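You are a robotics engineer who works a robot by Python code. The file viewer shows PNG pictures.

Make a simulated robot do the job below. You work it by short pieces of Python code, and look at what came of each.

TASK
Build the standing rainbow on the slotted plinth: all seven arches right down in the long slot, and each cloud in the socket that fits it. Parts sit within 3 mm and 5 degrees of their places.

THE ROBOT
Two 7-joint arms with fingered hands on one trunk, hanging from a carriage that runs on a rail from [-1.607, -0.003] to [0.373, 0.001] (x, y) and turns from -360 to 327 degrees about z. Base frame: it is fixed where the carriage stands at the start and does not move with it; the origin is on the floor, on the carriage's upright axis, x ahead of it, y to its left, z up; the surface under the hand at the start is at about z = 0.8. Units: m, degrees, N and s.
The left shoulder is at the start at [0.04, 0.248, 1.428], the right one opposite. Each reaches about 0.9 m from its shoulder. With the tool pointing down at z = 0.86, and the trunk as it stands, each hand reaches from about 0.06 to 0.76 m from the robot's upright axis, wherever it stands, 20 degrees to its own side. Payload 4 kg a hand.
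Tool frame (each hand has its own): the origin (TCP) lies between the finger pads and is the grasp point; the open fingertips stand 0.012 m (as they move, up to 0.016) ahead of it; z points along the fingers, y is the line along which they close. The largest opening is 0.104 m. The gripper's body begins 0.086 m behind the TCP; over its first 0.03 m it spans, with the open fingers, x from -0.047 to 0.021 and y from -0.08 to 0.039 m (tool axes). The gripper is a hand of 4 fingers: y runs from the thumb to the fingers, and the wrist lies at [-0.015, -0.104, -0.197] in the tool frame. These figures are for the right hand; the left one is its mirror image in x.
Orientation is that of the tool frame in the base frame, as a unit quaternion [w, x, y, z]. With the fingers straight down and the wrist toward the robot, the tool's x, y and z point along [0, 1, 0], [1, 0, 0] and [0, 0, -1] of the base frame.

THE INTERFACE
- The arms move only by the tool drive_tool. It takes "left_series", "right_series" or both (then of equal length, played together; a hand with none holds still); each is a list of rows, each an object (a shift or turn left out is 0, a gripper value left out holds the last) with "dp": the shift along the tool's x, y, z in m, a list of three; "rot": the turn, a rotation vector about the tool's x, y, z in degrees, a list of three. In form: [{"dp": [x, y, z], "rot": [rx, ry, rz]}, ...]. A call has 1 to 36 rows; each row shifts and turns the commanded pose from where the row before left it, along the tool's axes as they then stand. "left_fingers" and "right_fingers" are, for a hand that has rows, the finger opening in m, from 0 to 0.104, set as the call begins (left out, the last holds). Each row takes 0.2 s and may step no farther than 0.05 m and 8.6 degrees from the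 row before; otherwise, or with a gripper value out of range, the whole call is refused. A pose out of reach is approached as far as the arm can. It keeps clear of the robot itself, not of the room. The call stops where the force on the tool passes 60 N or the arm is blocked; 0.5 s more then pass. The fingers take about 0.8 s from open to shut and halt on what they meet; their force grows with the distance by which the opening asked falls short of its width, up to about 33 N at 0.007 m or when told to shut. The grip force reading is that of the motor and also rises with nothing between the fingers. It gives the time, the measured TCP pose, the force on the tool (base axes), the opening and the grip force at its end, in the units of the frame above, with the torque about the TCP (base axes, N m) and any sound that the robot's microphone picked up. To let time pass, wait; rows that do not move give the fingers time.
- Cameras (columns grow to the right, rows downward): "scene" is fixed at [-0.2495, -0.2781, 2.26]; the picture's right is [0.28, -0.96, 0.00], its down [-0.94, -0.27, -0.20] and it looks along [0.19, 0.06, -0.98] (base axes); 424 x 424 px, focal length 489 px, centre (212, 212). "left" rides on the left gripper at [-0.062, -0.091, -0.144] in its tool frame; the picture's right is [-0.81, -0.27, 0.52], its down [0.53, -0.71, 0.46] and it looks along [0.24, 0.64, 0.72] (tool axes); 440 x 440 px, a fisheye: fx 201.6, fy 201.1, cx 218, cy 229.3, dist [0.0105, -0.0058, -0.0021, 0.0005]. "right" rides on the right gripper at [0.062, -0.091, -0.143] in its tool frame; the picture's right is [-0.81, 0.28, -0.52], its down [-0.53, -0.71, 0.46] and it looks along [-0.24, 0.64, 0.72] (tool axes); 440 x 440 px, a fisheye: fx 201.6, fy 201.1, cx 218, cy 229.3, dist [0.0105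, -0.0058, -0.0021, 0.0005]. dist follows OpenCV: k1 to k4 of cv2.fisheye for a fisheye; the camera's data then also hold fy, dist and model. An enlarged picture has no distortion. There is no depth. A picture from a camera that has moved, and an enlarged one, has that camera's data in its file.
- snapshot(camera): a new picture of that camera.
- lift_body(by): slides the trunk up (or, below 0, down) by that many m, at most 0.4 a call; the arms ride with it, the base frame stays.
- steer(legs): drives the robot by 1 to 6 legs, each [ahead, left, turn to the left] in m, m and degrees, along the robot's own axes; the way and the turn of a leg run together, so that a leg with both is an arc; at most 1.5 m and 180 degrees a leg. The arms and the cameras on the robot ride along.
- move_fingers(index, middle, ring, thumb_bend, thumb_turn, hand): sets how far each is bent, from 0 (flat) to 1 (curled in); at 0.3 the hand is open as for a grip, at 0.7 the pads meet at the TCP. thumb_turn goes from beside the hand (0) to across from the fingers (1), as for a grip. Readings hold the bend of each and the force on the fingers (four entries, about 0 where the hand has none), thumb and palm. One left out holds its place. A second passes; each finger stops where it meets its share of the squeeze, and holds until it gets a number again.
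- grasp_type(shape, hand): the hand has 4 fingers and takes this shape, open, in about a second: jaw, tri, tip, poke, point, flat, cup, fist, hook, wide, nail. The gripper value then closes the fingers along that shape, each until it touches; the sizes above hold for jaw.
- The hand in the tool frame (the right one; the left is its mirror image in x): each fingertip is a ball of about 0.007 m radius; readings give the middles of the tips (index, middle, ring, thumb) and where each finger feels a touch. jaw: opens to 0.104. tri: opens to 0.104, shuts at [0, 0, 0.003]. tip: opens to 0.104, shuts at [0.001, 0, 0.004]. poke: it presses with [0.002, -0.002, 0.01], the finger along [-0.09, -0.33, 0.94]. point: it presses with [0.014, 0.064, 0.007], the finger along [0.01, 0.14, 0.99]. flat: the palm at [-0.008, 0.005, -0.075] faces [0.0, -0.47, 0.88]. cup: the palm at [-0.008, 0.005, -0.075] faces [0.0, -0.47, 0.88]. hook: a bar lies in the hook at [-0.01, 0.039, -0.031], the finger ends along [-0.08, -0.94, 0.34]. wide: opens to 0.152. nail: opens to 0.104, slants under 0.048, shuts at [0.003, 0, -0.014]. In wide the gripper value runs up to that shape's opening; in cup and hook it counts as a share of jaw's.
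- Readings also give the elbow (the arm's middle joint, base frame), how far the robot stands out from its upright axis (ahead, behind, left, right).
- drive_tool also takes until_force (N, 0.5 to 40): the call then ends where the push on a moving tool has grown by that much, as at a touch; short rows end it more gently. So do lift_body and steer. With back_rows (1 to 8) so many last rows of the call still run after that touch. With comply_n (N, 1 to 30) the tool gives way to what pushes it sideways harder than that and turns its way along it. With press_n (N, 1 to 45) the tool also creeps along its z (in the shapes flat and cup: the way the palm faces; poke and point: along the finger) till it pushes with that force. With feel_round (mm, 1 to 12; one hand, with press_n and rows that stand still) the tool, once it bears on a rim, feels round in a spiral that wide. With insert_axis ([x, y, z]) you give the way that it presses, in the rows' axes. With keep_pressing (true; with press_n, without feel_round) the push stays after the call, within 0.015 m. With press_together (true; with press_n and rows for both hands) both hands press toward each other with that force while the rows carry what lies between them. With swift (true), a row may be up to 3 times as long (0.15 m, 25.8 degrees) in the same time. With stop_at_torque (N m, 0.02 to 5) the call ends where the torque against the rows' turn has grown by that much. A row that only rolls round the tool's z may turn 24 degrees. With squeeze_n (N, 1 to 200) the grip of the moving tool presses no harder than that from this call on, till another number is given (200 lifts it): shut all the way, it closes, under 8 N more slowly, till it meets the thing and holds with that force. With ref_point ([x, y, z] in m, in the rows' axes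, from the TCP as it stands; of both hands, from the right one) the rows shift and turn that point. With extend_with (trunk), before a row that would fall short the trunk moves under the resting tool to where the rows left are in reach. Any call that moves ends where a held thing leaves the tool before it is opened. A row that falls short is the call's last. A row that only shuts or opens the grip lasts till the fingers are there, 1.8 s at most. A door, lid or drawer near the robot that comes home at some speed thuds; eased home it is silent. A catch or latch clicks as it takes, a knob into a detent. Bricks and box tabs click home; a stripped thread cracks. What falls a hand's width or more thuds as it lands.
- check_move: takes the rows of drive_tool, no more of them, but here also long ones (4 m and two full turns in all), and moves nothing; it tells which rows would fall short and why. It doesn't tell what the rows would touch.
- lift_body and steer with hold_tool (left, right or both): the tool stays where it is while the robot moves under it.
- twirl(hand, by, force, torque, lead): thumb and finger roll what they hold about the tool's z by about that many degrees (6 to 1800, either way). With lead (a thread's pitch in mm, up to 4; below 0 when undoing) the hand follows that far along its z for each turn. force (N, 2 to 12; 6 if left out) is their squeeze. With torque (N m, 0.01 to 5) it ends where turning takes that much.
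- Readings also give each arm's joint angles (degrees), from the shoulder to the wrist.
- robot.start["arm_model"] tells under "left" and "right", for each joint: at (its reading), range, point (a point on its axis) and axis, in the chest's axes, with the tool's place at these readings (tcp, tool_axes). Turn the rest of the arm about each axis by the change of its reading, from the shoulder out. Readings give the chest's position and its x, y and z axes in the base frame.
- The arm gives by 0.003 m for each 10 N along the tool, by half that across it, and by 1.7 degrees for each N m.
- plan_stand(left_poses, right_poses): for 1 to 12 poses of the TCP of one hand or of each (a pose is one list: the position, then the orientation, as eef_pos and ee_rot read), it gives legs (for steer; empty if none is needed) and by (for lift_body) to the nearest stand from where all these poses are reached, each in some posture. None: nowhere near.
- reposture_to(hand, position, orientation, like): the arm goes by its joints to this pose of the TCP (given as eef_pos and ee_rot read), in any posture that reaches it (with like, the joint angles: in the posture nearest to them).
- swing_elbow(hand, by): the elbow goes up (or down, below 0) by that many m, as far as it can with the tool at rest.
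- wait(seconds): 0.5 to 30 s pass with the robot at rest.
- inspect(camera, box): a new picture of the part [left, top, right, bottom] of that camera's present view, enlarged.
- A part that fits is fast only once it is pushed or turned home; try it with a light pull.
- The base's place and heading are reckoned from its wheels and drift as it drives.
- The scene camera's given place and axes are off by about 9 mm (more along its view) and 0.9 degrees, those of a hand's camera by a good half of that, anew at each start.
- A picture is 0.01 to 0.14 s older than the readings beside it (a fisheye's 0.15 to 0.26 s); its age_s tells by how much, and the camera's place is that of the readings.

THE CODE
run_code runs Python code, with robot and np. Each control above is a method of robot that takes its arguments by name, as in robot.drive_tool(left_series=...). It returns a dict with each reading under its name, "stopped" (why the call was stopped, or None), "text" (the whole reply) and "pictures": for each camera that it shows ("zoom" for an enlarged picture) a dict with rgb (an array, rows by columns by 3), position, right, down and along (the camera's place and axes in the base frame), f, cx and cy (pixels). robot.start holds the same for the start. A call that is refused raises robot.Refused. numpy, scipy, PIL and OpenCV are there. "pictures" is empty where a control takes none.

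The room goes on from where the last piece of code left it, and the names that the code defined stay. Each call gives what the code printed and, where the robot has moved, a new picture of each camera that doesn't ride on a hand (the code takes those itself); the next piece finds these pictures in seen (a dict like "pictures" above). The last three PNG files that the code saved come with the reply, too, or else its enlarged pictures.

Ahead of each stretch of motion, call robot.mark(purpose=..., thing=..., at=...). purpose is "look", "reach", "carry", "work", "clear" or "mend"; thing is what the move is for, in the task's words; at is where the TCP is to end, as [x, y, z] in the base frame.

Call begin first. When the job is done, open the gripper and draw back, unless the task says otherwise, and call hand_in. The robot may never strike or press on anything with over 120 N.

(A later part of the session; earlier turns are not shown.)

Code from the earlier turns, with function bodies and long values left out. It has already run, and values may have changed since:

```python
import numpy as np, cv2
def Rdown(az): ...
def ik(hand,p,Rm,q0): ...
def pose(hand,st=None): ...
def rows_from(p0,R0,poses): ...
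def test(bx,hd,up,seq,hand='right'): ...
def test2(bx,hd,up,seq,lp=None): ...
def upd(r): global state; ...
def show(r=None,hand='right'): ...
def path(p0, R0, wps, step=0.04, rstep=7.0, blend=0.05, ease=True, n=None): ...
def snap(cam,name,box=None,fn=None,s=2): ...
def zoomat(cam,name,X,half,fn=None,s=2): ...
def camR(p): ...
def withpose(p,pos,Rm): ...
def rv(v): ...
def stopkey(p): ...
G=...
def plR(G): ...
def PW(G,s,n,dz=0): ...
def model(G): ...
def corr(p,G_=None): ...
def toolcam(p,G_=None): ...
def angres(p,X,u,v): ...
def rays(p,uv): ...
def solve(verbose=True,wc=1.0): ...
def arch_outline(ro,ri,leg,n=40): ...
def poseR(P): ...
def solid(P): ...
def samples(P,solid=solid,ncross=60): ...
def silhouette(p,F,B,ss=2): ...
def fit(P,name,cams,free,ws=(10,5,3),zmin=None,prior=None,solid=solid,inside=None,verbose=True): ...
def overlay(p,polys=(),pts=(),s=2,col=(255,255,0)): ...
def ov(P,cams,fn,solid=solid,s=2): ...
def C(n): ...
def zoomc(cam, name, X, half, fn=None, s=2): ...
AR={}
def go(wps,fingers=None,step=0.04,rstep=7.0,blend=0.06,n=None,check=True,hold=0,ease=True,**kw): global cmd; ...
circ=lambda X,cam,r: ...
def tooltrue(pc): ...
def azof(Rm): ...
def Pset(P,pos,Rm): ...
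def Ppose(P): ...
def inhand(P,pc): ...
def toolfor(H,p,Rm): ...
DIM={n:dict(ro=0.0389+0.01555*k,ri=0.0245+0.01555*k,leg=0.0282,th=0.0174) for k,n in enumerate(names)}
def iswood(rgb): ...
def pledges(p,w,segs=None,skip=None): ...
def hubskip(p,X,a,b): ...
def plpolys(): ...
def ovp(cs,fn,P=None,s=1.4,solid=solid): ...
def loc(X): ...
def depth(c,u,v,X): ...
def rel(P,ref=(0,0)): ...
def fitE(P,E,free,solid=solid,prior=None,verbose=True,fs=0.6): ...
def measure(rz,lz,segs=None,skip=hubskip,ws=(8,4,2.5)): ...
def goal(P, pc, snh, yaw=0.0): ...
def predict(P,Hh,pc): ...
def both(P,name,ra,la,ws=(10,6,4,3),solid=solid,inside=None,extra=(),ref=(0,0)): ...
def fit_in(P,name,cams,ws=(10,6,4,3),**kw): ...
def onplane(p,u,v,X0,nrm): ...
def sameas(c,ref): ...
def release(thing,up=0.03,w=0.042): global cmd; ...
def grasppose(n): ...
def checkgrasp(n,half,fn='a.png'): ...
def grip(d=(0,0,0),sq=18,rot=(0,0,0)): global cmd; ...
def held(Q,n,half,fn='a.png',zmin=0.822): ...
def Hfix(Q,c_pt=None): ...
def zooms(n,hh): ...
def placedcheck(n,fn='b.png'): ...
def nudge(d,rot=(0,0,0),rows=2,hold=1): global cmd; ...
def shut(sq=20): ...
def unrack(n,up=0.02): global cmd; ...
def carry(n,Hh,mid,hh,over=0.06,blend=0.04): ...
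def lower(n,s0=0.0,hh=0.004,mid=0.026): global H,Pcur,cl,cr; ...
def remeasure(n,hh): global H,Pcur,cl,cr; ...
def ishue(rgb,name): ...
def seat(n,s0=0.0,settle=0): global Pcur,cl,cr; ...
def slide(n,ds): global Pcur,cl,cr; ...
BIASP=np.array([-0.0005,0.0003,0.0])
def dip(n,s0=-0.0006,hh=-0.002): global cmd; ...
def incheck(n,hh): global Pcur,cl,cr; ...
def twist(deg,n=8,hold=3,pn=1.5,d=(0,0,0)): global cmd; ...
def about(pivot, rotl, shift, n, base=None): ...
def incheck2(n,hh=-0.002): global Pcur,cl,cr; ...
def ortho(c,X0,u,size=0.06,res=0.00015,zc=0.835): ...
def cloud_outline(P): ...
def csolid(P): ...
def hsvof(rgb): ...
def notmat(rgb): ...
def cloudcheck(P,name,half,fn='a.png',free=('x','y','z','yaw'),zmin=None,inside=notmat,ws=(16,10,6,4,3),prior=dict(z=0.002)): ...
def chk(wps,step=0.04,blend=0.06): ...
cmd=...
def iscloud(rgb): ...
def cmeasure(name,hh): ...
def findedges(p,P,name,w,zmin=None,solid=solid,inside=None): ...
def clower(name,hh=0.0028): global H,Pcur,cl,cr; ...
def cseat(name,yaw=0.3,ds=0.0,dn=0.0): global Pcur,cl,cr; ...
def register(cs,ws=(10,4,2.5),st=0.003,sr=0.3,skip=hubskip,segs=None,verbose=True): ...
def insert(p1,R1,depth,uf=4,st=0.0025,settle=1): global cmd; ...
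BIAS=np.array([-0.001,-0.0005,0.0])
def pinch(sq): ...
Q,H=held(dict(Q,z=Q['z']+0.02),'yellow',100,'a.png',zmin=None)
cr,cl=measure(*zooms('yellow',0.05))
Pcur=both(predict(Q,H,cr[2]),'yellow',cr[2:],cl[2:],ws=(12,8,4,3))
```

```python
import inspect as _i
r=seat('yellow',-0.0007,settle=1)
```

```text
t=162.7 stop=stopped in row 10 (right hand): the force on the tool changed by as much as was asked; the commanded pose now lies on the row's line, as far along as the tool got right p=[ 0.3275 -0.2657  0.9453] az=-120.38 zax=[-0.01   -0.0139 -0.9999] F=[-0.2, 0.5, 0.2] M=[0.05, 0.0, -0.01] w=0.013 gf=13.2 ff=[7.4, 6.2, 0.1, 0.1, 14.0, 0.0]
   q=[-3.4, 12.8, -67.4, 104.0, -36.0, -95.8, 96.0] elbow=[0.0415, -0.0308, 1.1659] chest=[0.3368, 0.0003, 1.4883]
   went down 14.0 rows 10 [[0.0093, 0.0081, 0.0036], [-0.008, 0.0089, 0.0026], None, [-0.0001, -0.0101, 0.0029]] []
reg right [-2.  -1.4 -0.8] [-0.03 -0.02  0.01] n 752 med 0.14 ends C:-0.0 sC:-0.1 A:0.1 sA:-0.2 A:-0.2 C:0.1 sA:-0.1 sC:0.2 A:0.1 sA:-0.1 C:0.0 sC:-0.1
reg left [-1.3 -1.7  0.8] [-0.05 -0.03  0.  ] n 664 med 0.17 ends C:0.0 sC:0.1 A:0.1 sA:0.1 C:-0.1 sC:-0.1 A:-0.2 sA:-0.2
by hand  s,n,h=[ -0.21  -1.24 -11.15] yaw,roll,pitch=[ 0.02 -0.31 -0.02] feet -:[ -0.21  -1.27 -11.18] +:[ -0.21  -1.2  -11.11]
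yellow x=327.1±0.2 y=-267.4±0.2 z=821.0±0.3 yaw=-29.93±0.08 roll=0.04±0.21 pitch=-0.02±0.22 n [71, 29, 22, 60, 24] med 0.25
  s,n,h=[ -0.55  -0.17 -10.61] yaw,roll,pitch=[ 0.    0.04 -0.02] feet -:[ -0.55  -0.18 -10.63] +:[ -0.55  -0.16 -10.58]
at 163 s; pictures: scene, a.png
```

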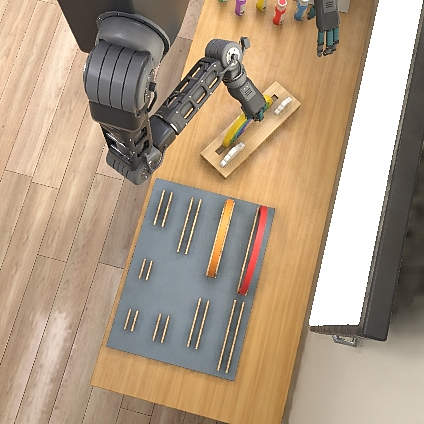

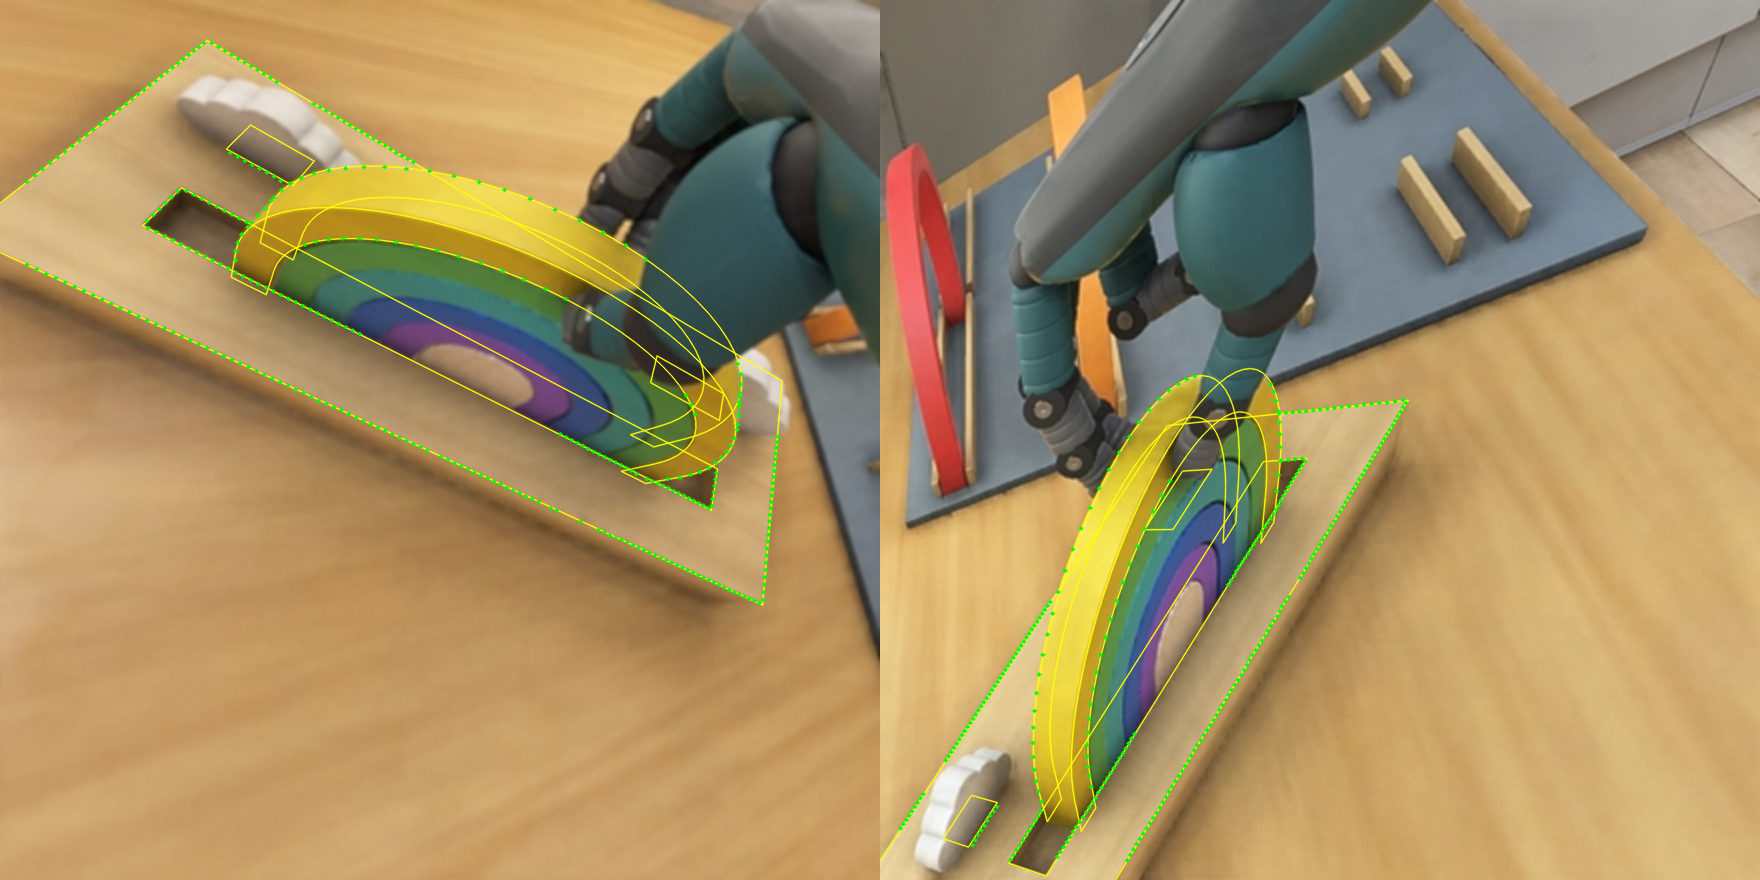

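```python
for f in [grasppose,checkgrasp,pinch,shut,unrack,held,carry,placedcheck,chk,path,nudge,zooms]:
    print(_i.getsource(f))
print(BIAS, AR['orange'], AR['red'], DIM['orange'], DIM['red'])
print(grasppose('orange'))
```

```text
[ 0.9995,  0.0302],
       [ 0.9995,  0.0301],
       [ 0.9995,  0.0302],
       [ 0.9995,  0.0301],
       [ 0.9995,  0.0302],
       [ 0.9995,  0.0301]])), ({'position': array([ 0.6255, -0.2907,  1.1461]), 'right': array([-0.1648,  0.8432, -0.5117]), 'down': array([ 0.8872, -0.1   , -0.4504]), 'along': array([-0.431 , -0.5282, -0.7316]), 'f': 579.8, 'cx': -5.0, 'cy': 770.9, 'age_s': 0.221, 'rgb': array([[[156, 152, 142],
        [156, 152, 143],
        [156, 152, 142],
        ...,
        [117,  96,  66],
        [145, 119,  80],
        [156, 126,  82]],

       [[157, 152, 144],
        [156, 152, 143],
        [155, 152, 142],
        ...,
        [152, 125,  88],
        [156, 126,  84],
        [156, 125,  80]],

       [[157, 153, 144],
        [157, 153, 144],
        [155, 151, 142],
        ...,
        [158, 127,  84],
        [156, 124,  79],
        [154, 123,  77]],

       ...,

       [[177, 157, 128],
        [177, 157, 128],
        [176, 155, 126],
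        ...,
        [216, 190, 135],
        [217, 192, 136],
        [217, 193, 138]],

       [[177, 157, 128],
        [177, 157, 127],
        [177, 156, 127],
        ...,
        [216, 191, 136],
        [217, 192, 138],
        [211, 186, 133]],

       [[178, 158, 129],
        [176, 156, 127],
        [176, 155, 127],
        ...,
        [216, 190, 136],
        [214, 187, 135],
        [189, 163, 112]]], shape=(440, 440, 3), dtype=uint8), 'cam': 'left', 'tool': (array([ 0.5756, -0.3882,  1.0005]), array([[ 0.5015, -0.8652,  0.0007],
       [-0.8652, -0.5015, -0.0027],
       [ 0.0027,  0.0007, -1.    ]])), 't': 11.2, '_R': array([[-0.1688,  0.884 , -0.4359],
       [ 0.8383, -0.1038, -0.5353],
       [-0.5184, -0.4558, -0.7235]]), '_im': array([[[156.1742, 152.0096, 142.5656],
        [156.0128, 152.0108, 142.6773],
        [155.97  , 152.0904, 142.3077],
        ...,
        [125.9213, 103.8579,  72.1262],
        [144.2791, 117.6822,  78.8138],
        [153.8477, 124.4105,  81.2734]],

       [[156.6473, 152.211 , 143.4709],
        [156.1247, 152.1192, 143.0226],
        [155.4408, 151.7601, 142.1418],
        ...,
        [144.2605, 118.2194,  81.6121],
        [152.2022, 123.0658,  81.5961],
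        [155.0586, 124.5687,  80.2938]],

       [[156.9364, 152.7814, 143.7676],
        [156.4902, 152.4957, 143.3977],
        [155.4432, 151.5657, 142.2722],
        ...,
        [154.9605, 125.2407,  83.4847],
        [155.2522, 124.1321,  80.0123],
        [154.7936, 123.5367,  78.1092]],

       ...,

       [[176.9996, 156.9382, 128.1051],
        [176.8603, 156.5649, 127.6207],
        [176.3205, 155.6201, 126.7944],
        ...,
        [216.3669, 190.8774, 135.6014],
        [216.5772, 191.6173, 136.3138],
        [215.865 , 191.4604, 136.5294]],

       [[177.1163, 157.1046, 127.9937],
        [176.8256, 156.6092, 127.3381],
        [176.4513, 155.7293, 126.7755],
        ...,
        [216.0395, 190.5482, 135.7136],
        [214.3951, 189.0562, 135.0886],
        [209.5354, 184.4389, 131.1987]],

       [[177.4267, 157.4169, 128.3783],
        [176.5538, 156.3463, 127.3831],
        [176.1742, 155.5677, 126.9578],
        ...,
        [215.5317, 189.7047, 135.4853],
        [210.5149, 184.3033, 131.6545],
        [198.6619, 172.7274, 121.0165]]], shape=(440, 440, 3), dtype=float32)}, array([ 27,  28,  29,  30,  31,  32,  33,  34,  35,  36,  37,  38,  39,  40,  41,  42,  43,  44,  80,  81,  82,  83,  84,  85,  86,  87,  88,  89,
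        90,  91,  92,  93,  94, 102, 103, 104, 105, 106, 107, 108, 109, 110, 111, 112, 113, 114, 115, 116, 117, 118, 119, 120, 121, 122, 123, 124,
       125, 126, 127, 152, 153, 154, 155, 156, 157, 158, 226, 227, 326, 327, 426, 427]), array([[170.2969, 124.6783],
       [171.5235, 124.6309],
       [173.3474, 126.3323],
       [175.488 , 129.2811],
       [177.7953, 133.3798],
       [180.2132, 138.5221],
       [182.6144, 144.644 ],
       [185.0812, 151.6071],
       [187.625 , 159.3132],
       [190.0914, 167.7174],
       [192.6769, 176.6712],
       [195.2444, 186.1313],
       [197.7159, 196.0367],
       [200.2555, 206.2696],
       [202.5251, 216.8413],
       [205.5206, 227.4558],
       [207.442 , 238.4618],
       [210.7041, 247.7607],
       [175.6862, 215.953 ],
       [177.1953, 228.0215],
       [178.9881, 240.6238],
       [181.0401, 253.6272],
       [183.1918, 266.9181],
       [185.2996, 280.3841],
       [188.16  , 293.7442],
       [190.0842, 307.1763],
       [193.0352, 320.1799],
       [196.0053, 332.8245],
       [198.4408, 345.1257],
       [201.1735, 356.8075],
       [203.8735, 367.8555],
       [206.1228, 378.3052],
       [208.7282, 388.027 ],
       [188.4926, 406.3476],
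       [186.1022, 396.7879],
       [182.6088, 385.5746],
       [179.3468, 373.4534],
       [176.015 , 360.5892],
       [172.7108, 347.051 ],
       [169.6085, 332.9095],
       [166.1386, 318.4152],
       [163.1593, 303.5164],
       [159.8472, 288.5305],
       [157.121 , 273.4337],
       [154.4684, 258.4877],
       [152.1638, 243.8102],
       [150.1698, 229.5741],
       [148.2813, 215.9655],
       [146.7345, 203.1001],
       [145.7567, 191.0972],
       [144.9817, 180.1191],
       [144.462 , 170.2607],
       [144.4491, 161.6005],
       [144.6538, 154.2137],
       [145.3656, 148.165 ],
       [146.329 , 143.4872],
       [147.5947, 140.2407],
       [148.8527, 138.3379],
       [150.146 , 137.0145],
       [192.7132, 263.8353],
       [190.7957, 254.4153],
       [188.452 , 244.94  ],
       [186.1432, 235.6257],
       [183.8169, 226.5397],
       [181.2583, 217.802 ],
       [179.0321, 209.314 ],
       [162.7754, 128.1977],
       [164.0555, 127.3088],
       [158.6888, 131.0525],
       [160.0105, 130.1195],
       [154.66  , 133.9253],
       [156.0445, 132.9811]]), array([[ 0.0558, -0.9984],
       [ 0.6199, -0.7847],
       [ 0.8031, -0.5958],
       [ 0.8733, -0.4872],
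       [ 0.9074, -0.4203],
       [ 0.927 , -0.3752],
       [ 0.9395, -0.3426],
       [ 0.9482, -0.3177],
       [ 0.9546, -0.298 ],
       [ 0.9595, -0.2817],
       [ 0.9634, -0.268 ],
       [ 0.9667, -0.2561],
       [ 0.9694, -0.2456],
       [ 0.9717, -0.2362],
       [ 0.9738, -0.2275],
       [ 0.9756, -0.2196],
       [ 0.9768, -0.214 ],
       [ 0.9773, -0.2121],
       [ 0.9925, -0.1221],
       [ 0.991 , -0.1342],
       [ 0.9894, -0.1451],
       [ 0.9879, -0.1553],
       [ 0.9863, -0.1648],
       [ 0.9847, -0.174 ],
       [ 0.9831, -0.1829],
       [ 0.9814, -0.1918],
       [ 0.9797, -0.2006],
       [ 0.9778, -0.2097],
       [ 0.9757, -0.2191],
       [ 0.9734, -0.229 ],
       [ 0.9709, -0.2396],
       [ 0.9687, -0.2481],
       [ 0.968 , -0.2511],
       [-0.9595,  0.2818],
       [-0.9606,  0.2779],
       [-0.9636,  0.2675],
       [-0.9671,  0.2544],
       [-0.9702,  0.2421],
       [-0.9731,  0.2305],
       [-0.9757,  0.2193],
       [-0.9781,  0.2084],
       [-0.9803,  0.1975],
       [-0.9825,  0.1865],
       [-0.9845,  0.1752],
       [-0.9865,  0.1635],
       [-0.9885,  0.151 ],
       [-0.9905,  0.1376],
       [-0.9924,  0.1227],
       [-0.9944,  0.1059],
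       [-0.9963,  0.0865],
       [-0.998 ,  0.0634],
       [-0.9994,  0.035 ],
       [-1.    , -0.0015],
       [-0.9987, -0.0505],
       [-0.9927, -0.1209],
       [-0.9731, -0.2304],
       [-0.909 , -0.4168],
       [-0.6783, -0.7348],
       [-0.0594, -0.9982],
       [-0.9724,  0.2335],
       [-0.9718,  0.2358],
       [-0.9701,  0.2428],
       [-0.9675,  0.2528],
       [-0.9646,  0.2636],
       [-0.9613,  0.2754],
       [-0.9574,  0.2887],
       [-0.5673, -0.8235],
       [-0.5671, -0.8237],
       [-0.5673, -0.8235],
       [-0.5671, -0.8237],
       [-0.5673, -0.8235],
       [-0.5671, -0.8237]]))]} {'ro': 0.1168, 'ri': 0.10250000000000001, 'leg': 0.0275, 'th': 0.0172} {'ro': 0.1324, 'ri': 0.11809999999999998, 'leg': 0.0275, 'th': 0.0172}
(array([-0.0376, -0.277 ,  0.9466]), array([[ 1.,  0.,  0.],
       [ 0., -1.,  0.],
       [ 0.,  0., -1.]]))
at 163 s; pictures: none, as the robot has not moved
```

```python
release('yellow arch')
placedcheck('yellow')
pg,Rg=grasppose('orange'); pg=pg+np.array([0,0.0015,0])
robot.mark(purpose='reach',thing='orange arch',at=[float(v) for v in pg])
wps=[((0.27,-0.28,1.01),Rdown(-114)),((0.03,-0.282,1.015),Rdown(-92)),(pg+[0,0,0.04],Rg),(pg,Rg)]
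print(chk(wps,blend=0.03))
r=go(wps,blend=0.03,hold=2)
if r: Q,c=checkgrasp('orange',112)
```

```text
t=165.0 stop=None right p=[ 0.3284 -0.2657  0.9744] az=-120.38 zax=[-0.0084 -0.0081 -0.9999] F=[-0.5, 0.0, 0.4] M=[-0.01, 0.0, -0.01] w=0.0426 gf=0.1 ff=[0.0, 0.0, 0.0, 0.0, 0.1, 0.0]
   q=[-3.6, 12.8, -66.9, 109.1, -36.2, -99.7, 92.6] elbow=[0.0422, -0.0332, 1.1659] chest=[0.3368, 0.0002, 1.4883]
[]
reg left [-1.3 -1.7  1.1] [-0.03 -0.04  0.  ] n 682 med 0.17 ends C:0.0 sC:0.0 A:0.1 sA:0.1 C:-0.1 sC:-0.1 A:-0.2 sA:-0.1
yellow x=325.4±1.4 y=-267.5±0.4 yaw=-29.95±0.17 roll=-0.04±0.44 n [65, 24] med 0.18
  s,n,h=[ -2.01  -1.1  -11.8 ] yaw,roll,pitch=[-0.02 -0.04 -0.  ] feet -:[ -2.01  -1.07 -11.8 ] +:[ -2.01  -1.13 -11.8 ]
('every row is in reach', 13)
t=168.2 stop=None right p=[-0.0358 -0.2705  0.9462] az=-90.23 zax=[ 0.002 -0.002 -1.   ] F=[-1.1, 0.2, -0.8] M=[0.01, -0.01, 0.0] w=0.0427 gf=0.0 ff=[0.0, 0.0, 0.0, 0.0, 0.1, 0.0]
   q=[-17.5, 82.1, -49.9, 119.6, -24.9, -37.1, 105.1] elbow=[-0.2314, -0.0351, 1.4196] chest=[0.3367, 0.0002, 1.4886]
   rows 15 read-cmd mm [ 1.8  5.  -0.4] tips [[0.0083, 0.028, 0.0039], [-0.0081, 0.0281, 0.0028], [-0.0253, -0.0071, -0.0559], [0.0001, -0.0282, 0.0029]]
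orange x=-38.1±0.4 y=-279.7±0.4 z=806.5±0.7 yaw=0.04±0.26 n [69] med 0.18
crown in tool mm [-0.5  5.4  1.7] tool az -90.16 true-cmd [ 0.   1.2 -1.3]
at 168 s; pictures: scene, b.png, a.png
```

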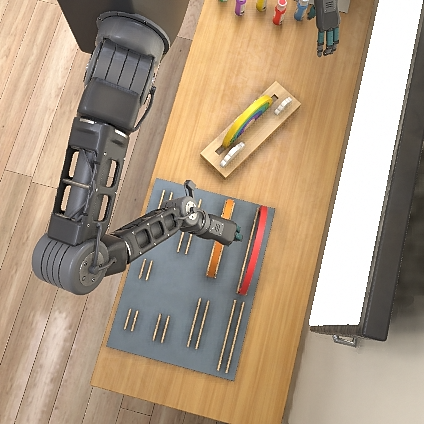

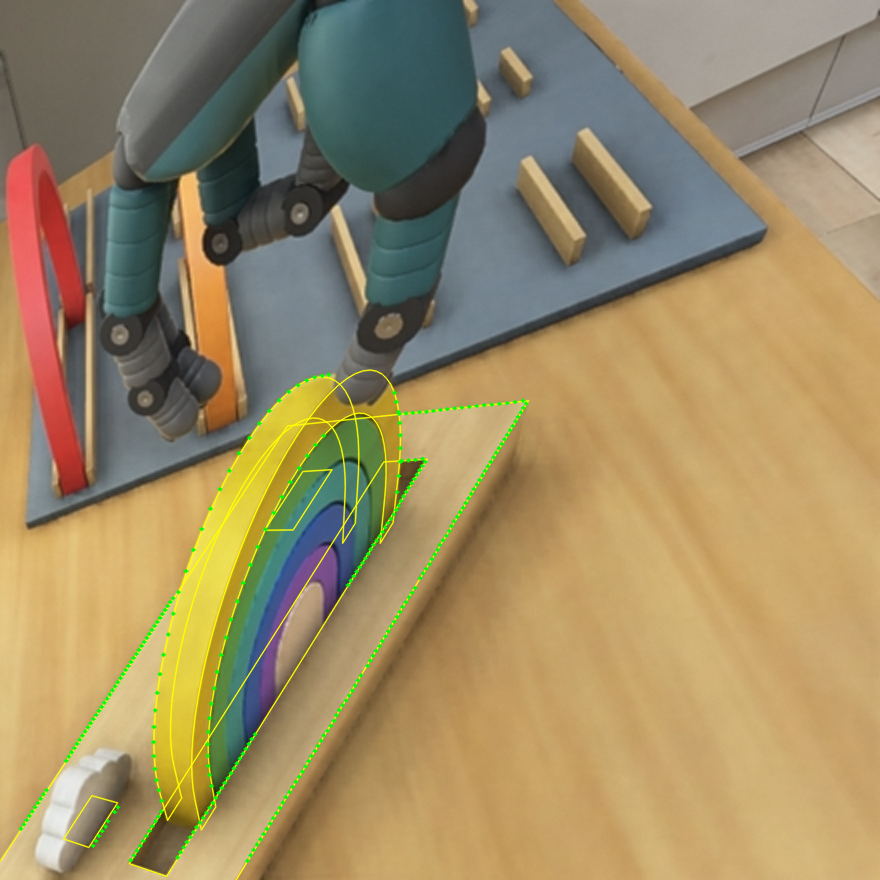

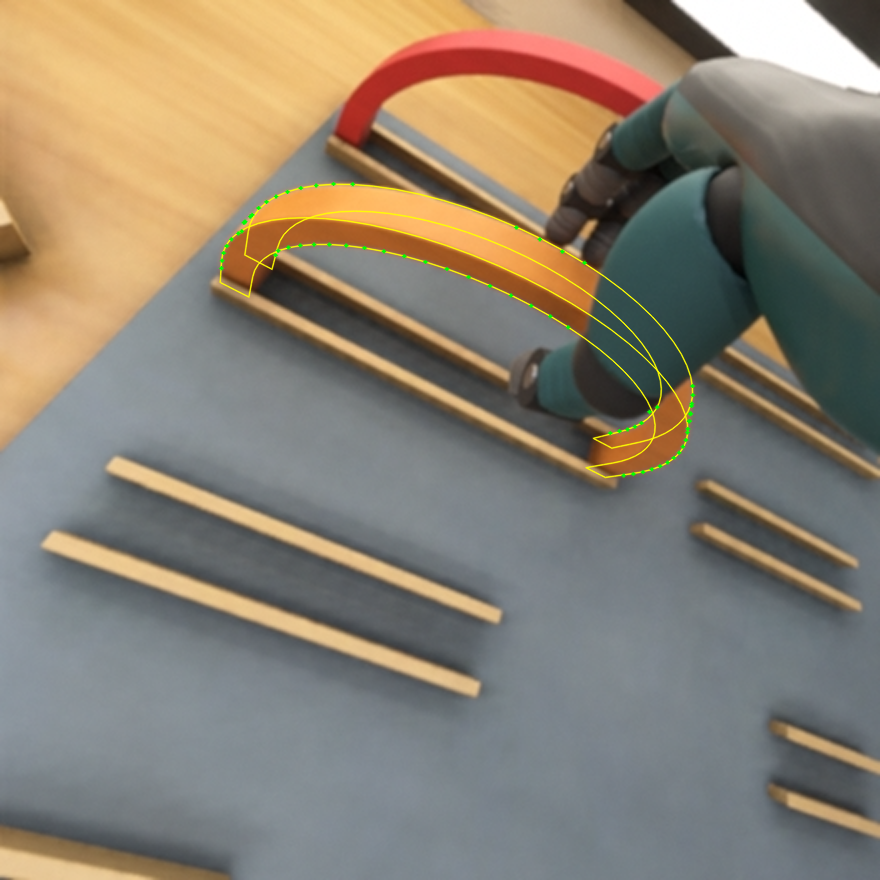

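```python
nudge([-0.0004,0.0035,-0.0006],rows=1,hold=2)
Q,c=checkgrasp('orange',112)
```

```text
t=168.9 stop=None right p=[-0.0361 -0.2757  0.947 ] az=-90.23 zax=[-0.    -0.002 -1.   ] F=[-1.3, -0.5, -0.1] M=[-0.01, -0.02, -0.02] w=0.0427 gf=0.1 ff=[0.0, 0.0, 0.0, 0.0, 0.0, 0.0]
   q=[-17.1, 82.0, -49.7, 119.5, -23.9, -36.9, 104.3] elbow=[-0.231, -0.0397, 1.4191] chest=[0.3368, 0.0002, 1.4886]
orange x=-37.3±0.3 y=-278.6±0.4 z=806.6±0.6 yaw=0.08±0.24 n [73] med 0.14
crown in tool mm [0.9 1.8 2.4] tool az -90.14 true-cmd [-0.1  2.1 -1.1]
at 169 s; pictures: scene, a.png
```

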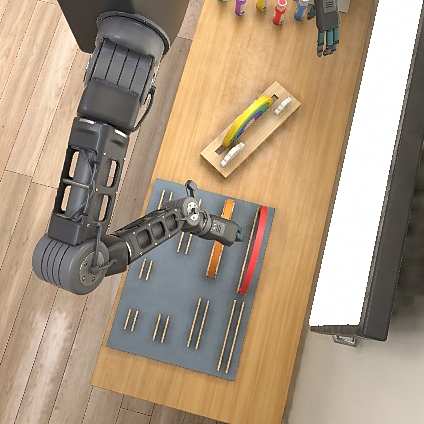

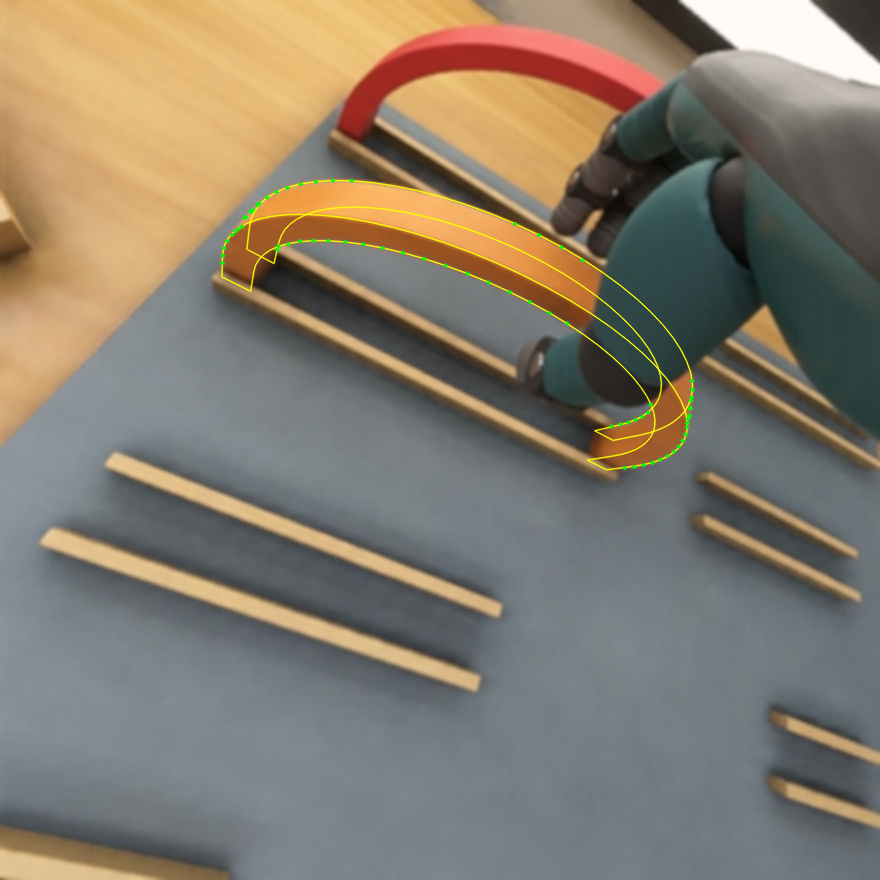

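```python
pinch(14)
r=unrack('orange arch')
Q,H=held(dict(Q,z=Q['z']+0.0195),'orange',112)
```

```text
t=170.6 stop=None right p=[-0.036  -0.2758  0.9472] az=-90.23 zax=[-0.    -0.002 -1.   ] F=[-0.7, -0.3, 0.8] M=[-0.02, -0.03, 0.04] w=0.0136 gf=7.2 ff=[0.0, 1.2, 0.0, 0.0, 1.1, 0.0]
   q=[-17.1, 82.1, -49.7, 119.6, -23.9, -36.9, 104.3] elbow=[-0.231, -0.0397, 1.4191] chest=[0.3367, 0.0002, 1.4886]
    [None, [-0.0084, 0.0051, 0.0043], None, [0.0002, -0.0137, 0.0032]] [-0.07, -0.2, 0.08]
[6.9, 6.3, 0.1, 0.0, 12.9, 0.1] [[0.0089, 0.0062, 0.0041], [-0.0077, 0.0068, 0.0037], None, [0.0006, -0.0122, 0.0033]] 0.0128
t=172.6 stop=None right p=[-0.036  -0.2765  0.9676] az=-90.23 zax=[-0.    -0.002 -1.   ] F=[0.5, -0.3, -0.4] M=[-0.02, -0.02, -0.05] w=0.0125 gf=13.8 ff=[6.9, 6.4, 0.1, 0.0, 13.4, 0.0]
   q=[-17.3, 85.8, -49.3, 123.1, -22.6, -38.0, 105.4] elbow=[-0.2322, -0.0441, 1.4392] chest=[0.3367, 0.0002, 1.4886]
    [[0.0098, 0.0059, 0.0037], [-0.0072, 0.0066, 0.0043], None, [0.0004, -0.0125, 0.003]]
orange x=-39.6±0.4 y=-278.7±0.5 z=827.0±0.6 yaw=0.57±0.19 roll=-0.54±0.35 pitch=0.31±0.69 n [93] med 0.15
in hand [ -1.    0.3 139. ] [-0.49  0.15  0.72]
at 173 s; pictures: scene, a.png
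```

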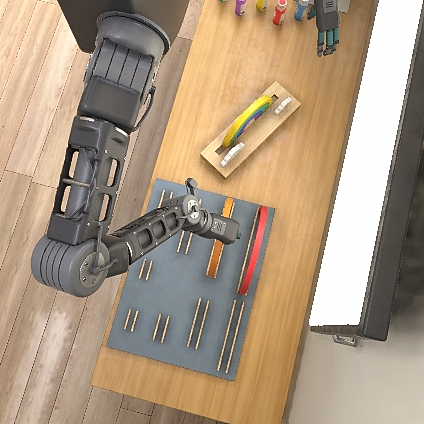

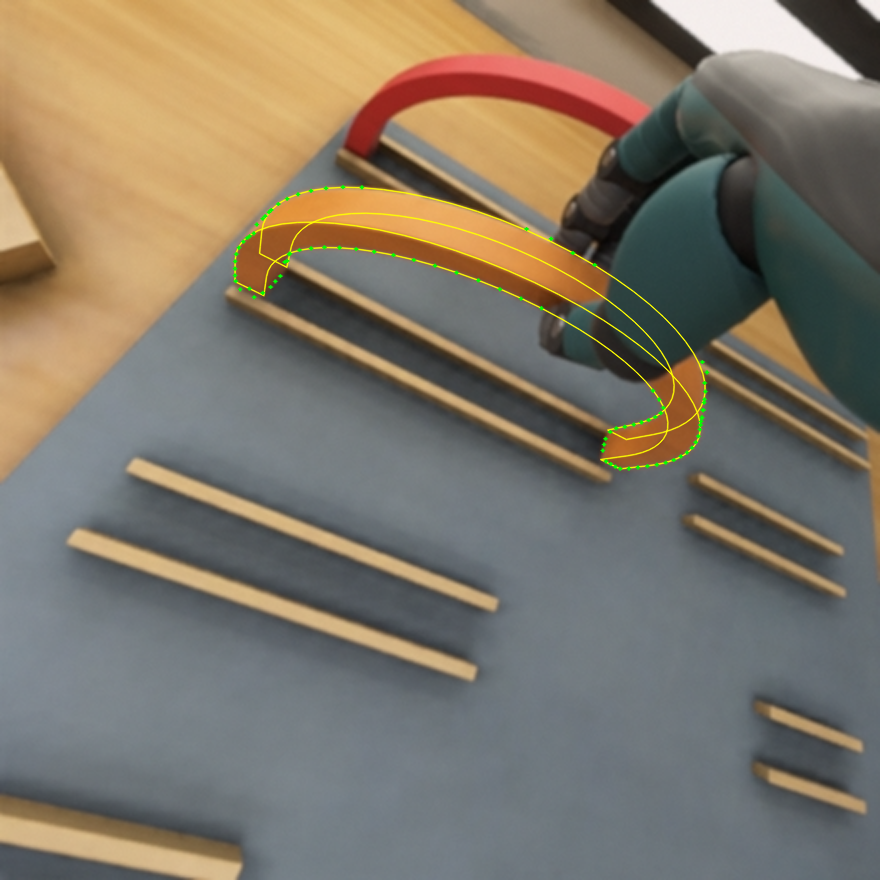

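```python
mid=[((-0.03,-0.295,1.04),Rdown(-90)),((0.09,-0.335,1.125),Rdown(-100))]
ph,Rh=toolfor(H,PW(G,0,0,0.05),plR(G)); ph=ph-BIASP
t=chk(mid+[(ph+[0,0,0.10],Rh),(ph,Rh)],blend=0.04); print(t,ph)
if 'every row' in t[0]:
    r=carry('orange',H,mid,0.05,over=0.10)
    cr,cl=measure(*zooms('orange',0.05)); Pcur=both(predict(Q,H,cr[2]),'orange',cr[2:],cl[2:],ws=(12,8,4,3)); ovp([cr[2],cl[2]],'a.png',Pcur,2)
```

```text
('right hand would fall short: row 6, 7, 8, 9, 10, 11, 12, 13 (row 6: joint 4 at its end (1 is at the shoulder); short by 0.023 m and 2.0 degrees; another posture of the arm reaches the last pose; with extend_with the robot looks for a place from which the rows are in reach)', 17) [ 0.3283 -0.2688  1.0206]
at 173 s; pictures: scene
```

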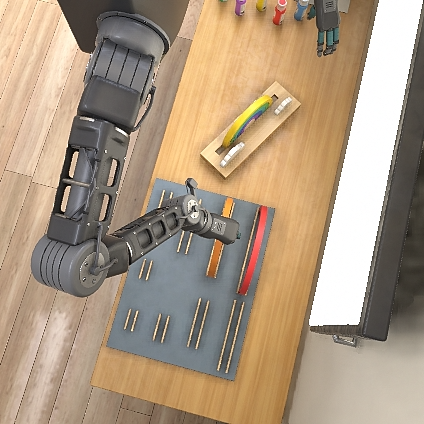

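```python
from scipy.spatial import cKDTree
def archpts(D,k=60):
    pts=[]
    for r_ in (D['ro'],D['ri']):
        for t_ in (-0.5,0,0.5):
            for a in np.linspace(0,np.pi,int(r_*np.pi/0.003)): pts.append((r_*np.cos(a),t_*D['th'],D['leg']+r_*np.sin(a)))
            for z in np.linspace(0,D['leg'],10): pts+= [(r_,t_*D['th'],z),(-r_,t_*D['th'],z)]
    return np.array(pts)
def obst(prev,racked):
    O={}
    O['rainbow']=(plR(G)@archpts(DIM[prev]).T).T+PW(G,0,0,-0.012)
    cp=[]
    for s_,hw,top in((-0.108,0.04,0.053),(0.118,0.032,0.038)):
        cp+=[PW(G,s_+a,-0.04+b,h_) for a in np.linspace(-hw,hw,20) for b in(-0.008,0,0.008) for h_ in np.linspace(0,top,12)]
    O['clouds']=np.array(cp)
    for n in racked: O[n]=archpts(DIM[n])+[AR[n]['x'],AR[n]['y'],0.8065]
    return {k:cKDTree(v) for k,v in O.items()}
def clear(wps,n,Hh,O,blend=0.04,step=0.04):
    ps=[(cmd[0],cmd[1])]+path(cmd[0],cmd[1],wps,step,7.0,blend); A=archpts(DIM[n])
    P=np.array([p for p,_ in ps]); Ps=P.copy(); Ps[1:-1]=(P[:-2]+2*P[1:-1]+P[2:])/4
    for i,(p,R) in enumerate(ps):
        o=[]
        for pp in (p,Ps[i]):
            W=(R@(Hh[1]@A.T)).T+pp+BIASP+R@Hh[0]; o.append({k:int(T.query(W)[0].min()*1000) for k,T in O.items()})
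        print(i,np.round(p,3),round(azof(R),1),o)
O=obst('yellow',['red'])
nn=plR(G)[:,1]
wps=[((-0.03,-0.29,1.025),Rdown(-90)),((0.11,-0.33,1.07),Rdown(-106)),(ph-0.075*nn+[0,0,0.055],Rh),(ph+[0,0,0.05],Rh),(ph,Rh)]
print(chk(wps,blend=0.035)); clear(wps,'orange',H,O,blend=0.035)
```

```text
('every row is in reach', 15)
0 [-0.038 -0.279  0.967] -90.0 [{'rainbow': 164, 'clouds': 103, 'red': 80}, {'rainbow': 164, 'clouds': 103, 'red': 80}]
1 [-0.036 -0.281  0.979] -90.0 [{'rainbow': 163, 'clouds': 102, 'red': 78}, {'rainbow': 163, 'clouds': 102, 'red': 77}]
2 [-0.032 -0.286  1.005] -90.0 [{'rainbow': 161, 'clouds': 100, 'red': 72}, {'rainbow': 157, 'clouds': 97, 'red': 71}]
3 [-0.011 -0.295  1.031] -92.1 [{'rainbow': 149, 'clouds': 89, 'red': 64}, {'rainbow': 145, 'clouds': 86, 'red': 65}]
4 [ 0.025 -0.306  1.043] -96.3 [{'rainbow': 130, 'clouds': 82, 'red': 64}, {'rainbow': 130, 'clouds': 82, 'red': 64}]
5 [ 0.062 -0.316  1.055] -100.5 [{'rainbow': 120, 'clouds': 84, 'red': 61}, {'rainbow': 120, 'clouds': 84, 'red': 62}]
6 [ 0.099 -0.326  1.065] -104.7 [{'rainbow': 116, 'clouds': 87, 'red': 59}, {'rainbow': 115, 'clouds': 85, 'red': 61}]
7 [ 0.137 -0.33   1.071] -108.2 [{'rainbow': 107, 'clouds': 90, 'red': 61}, {'rainbow': 106, 'clouds': 89, 'red': 62}]
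8 [ 0.177 -0.331  1.072] -111.4 [{'rainbow': 94, 'clouds': 101, 'red': 72}, {'rainbow': 94, 'clouds': 101, 'red': 72}]
9 [ 0.217 -0.332  1.073] -114.7 [{'rainbow': 81, 'clouds': 84, 'red': 92}, {'rainbow': 81, 'clouds': 84, 'red': 92}]
10 [ 0.257 -0.333  1.075] -117.9 [{'rainbow': 70, 'clouds': 64, 'red': 121}, {'rainbow': 68, 'clouds': 63, 'red': 122}]
11 [ 0.291 -0.324  1.075] -120.7 [{'rainbow': 57, 'clouds': 51, 'red': 156}, {'rainbow': 53, 'clouds': 50, 'red': 157}]
12 [ 0.314 -0.295  1.073] -120.7 [{'rainbow': 35, 'clouds': 49, 'red': 190}, {'rainbow': 33, 'clouds': 45, 'red': 187}]
13 [ 0.327 -0.271  1.058] -120.7 [{'rainbow': 24, 'clouds': 40, 'red': 212}, {'rainbow': 22, 'clouds': 35, 'red': 206}]
14 [ 0.328 -0.269  1.033] -120.7 [{'rainbow': 11, 'clouds': 25, 'red': 210}, {'rainbow': 12, 'clouds': 26, 'red': 210}]
15 [ 0.328 -0.269  1.021] -120.7 [{'rainbow': 6, 'clouds': 23, 'red': 208}, {'rainbow': 6, 'clouds': 23, 'red': 208}]
at 173 s; pictures: scene
```

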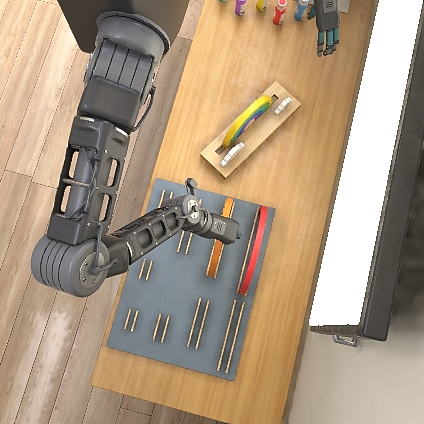

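```python
ph,Rh=toolfor(H,PW(G,0,0,0.055),plR(G)); ph=ph-BIASP
wps=[((-0.03,-0.29,1.025),Rdown(-90)),((0.11,-0.33,1.07),Rdown(-106)),(ph-0.075*nn+[0,0,0.052],Rh),(ph+[0,0,0.05],Rh),(ph,Rh)]
r=go(wps,blend=0.035,step=0.036,hold=2)
if r:
    cr,cl=measure(*zooms('orange',0.055)); Pcur=both(predict(Q,H,cr[2]),'orange',cr[2:],cl[2:],ws=(12,8,4,3)); ovp([cr[2],cl[2]],'a.png',Pcur,2)
```

```text
t=176.6 stop=None right p=[ 0.3289 -0.2664  1.024 ] az=-120.63 zax=[ 0.0065  0.0086 -0.9999] F=[0.2, 0.3, -0.5] M=[-0.03, 0.02, -0.03] w=0.0121 gf=14.0 ff=[7.3, 6.0, 0.0, 0.1, 13.3, 0.0]
   q=[-1.5, 12.6, -67.3, 116.7, -34.2, -107.1, 88.7] elbow=[0.0446, -0.0433, 1.1664] chest=[0.3368, 0.0003, 1.4883]
   rows 19 read-cmd mm [ 0.6  2.4 -1.6] tips [[0.009, 0.0114, 0.0039], [-0.0103, 0.0104, 0.0031], [-0.0249, -0.0049, -0.0666], [0.001, -0.0171, 0.0028]]
    ['right_touch: [[0.009, 0.0054, 0.0038], [-0.009, 0.0054, 0.0026], -, [0.001, -0.0114, 0.0032]]']
reg right [-1.9 -1.   0.2] [-0.06 -0.09  0.09] n 682 med 0.17 ends C:0.1 sC:0.2 A:0.0 sA:-0.1 A:-0.4 C:0.2 sA:-0.0 sC:0.4 KC:-1.0 A:0.1 sA:-0.0 C:-0.3 sC:-0.2
reg left [-1.5 -1.6  1.3] [-0.04 -0.06  0.01] n 506 med 0.14 ends C:0.0 sC:0.0 A:0.0 sA:-0.0 C:-0.2 sC:-0.2 sA:-0.1
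R  s,n,h=[-2.47  0.54 53.8 ] yaw,roll,pitch=[-3.86 -0.23  1.39] feet -:[-2.18  7.93 56.47] +:[-2.75 -6.84 51.14]
L  s,n,h=[-2.25  0.46 53.62] yaw,roll,pitch=[-3.62 -0.12  1.41] feet -:[-1.99  7.4  56.31] +:[-2.5  -6.47 50.93]
 n [95, 39, 40, 76, 29] med 0.29 p90 0.86
orange x=325.8±0.2 y=-265.7±0.1 z=885.2±0.2 yaw=-33.75±0.06 roll=-0.12±0.15 pitch=1.48±0.22 n [96, 39, 39, 78, 29] med 0.29
J  s,n,h=[-2.49  0.61 53.61] yaw,roll,pitch=[-3.81 -0.12  1.48] feet -:[-2.21  7.9  56.44] +:[-2.77 -6.68 50.77]
at 177 s; pictures: scene, a.png
```

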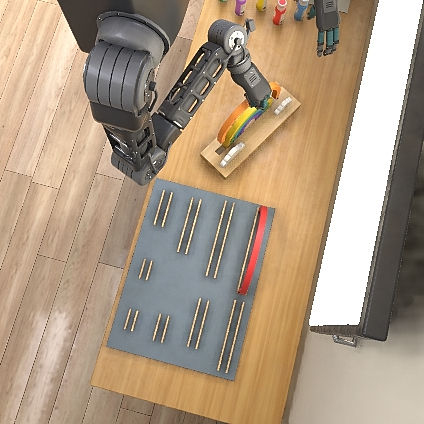

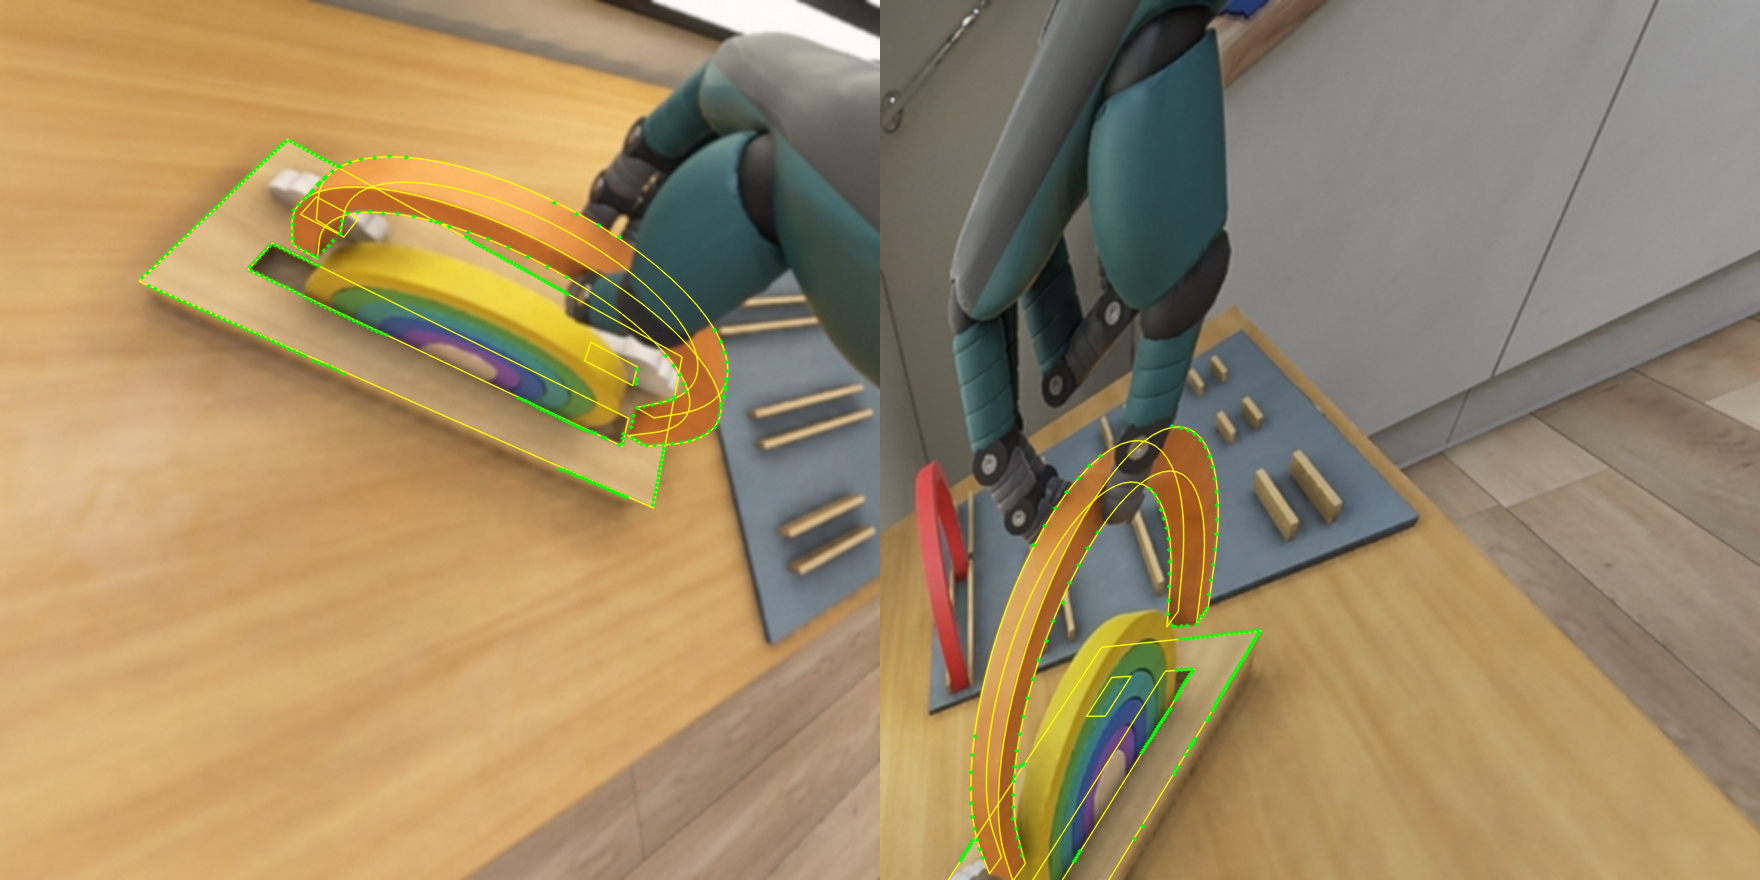

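```python
print(np.round(inhand(Pcur,cr[2])[0]*1000,1))
lower('orange',-0.0005,hh=0.005,mid=0.036)
```

```text
[ -3.4   0.4 139.3]
t=178.5 stop=None right p=[ 0.3275 -0.2672  0.9768] az=-117.18 zax=[ 0.0243 -0.0018 -0.9997] F=[-0.4, -1.0, -0.7] M=[0.04, -0.03, -0.01] w=0.0113 gf=14.0 ff=[6.6, 6.6, 0.0, 0.0, 13.4, 0.0]
   q=[-2.6, 15.3, -67.5, 111.3, -33.4, -97.3, 91.7] elbow=[0.0279, -0.0346, 1.1685] chest=[0.3367, 0.0003, 1.4883]
   rows 9 read-cmd mm [ 0.9  1.5 -0.2] tips [[0.0092, 0.0102, 0.0044], [-0.0087, 0.0104, 0.0044], [-0.0249, -0.0049, -0.0666], [-0.0004, -0.0166, 0.0032]]
    ['right_touch: [[0.0086, 0.006, 0.004], [-0.0087, 0.0058, 0.0037], -, [-0.0004, -0.0121, 0.0026]]']
reg right [-0.4  1.4  0.9] [-0.1  -0.08  0.04] n 634 med 0.16 ends C:-0.1 sC:-0.4 KC:1.4 A:0.1 sA:-0.3 A:-0.3 C:0.2 sA:-0.1 sC:0.2 KC:0.9 A:0.1 sA:-0.3 C:0.1 sC:-0.2 KC:1.3
reg left [-1.2 -1.6  1. ] [-0.06 -0.04  0.03] n 556 med 0.11 ends C:0.1 sC:-0.0 A:-0.0 sA:-0.1 C:-0.3 sC:-0.3 A:0.1 sA:-0.0
R  s,n,h=[-0.08 -0.4   5.26] yaw,roll,pitch=[ 2.05 -0.19 -0.16] feet -:[-0.01 -4.31  4.95] +:[-0.15  3.52  5.58]
L  s,n,h=[ 0.63 -0.33  6.16] yaw,roll,pitch=[ 2.11 -0.1  -0.06] feet -:[ 0.71 -4.36  6.04] +:[0.56 3.71 6.28]
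 n [83, 32, 31, 52, 30] med 0.37 p90 1.22
orange x=327.4±0.3 y=-267.9±0.2 z=836.8±0.3 yaw=-28.01±0.06 roll=-0.13±0.18 pitch=0.14±0.46 n [84, 36, 30, 54, 31] med 0.38
J  s,n,h=[-0.05 -0.46  5.22] yaw,roll,pitch=[ 1.93 -0.13  0.14] feet -:[ 0.01 -4.15  5.48] +:[-0.12  3.23  4.96]
[-0.0031  0.0001  0.1395]
at 179 s; pictures: scene, a.png
```

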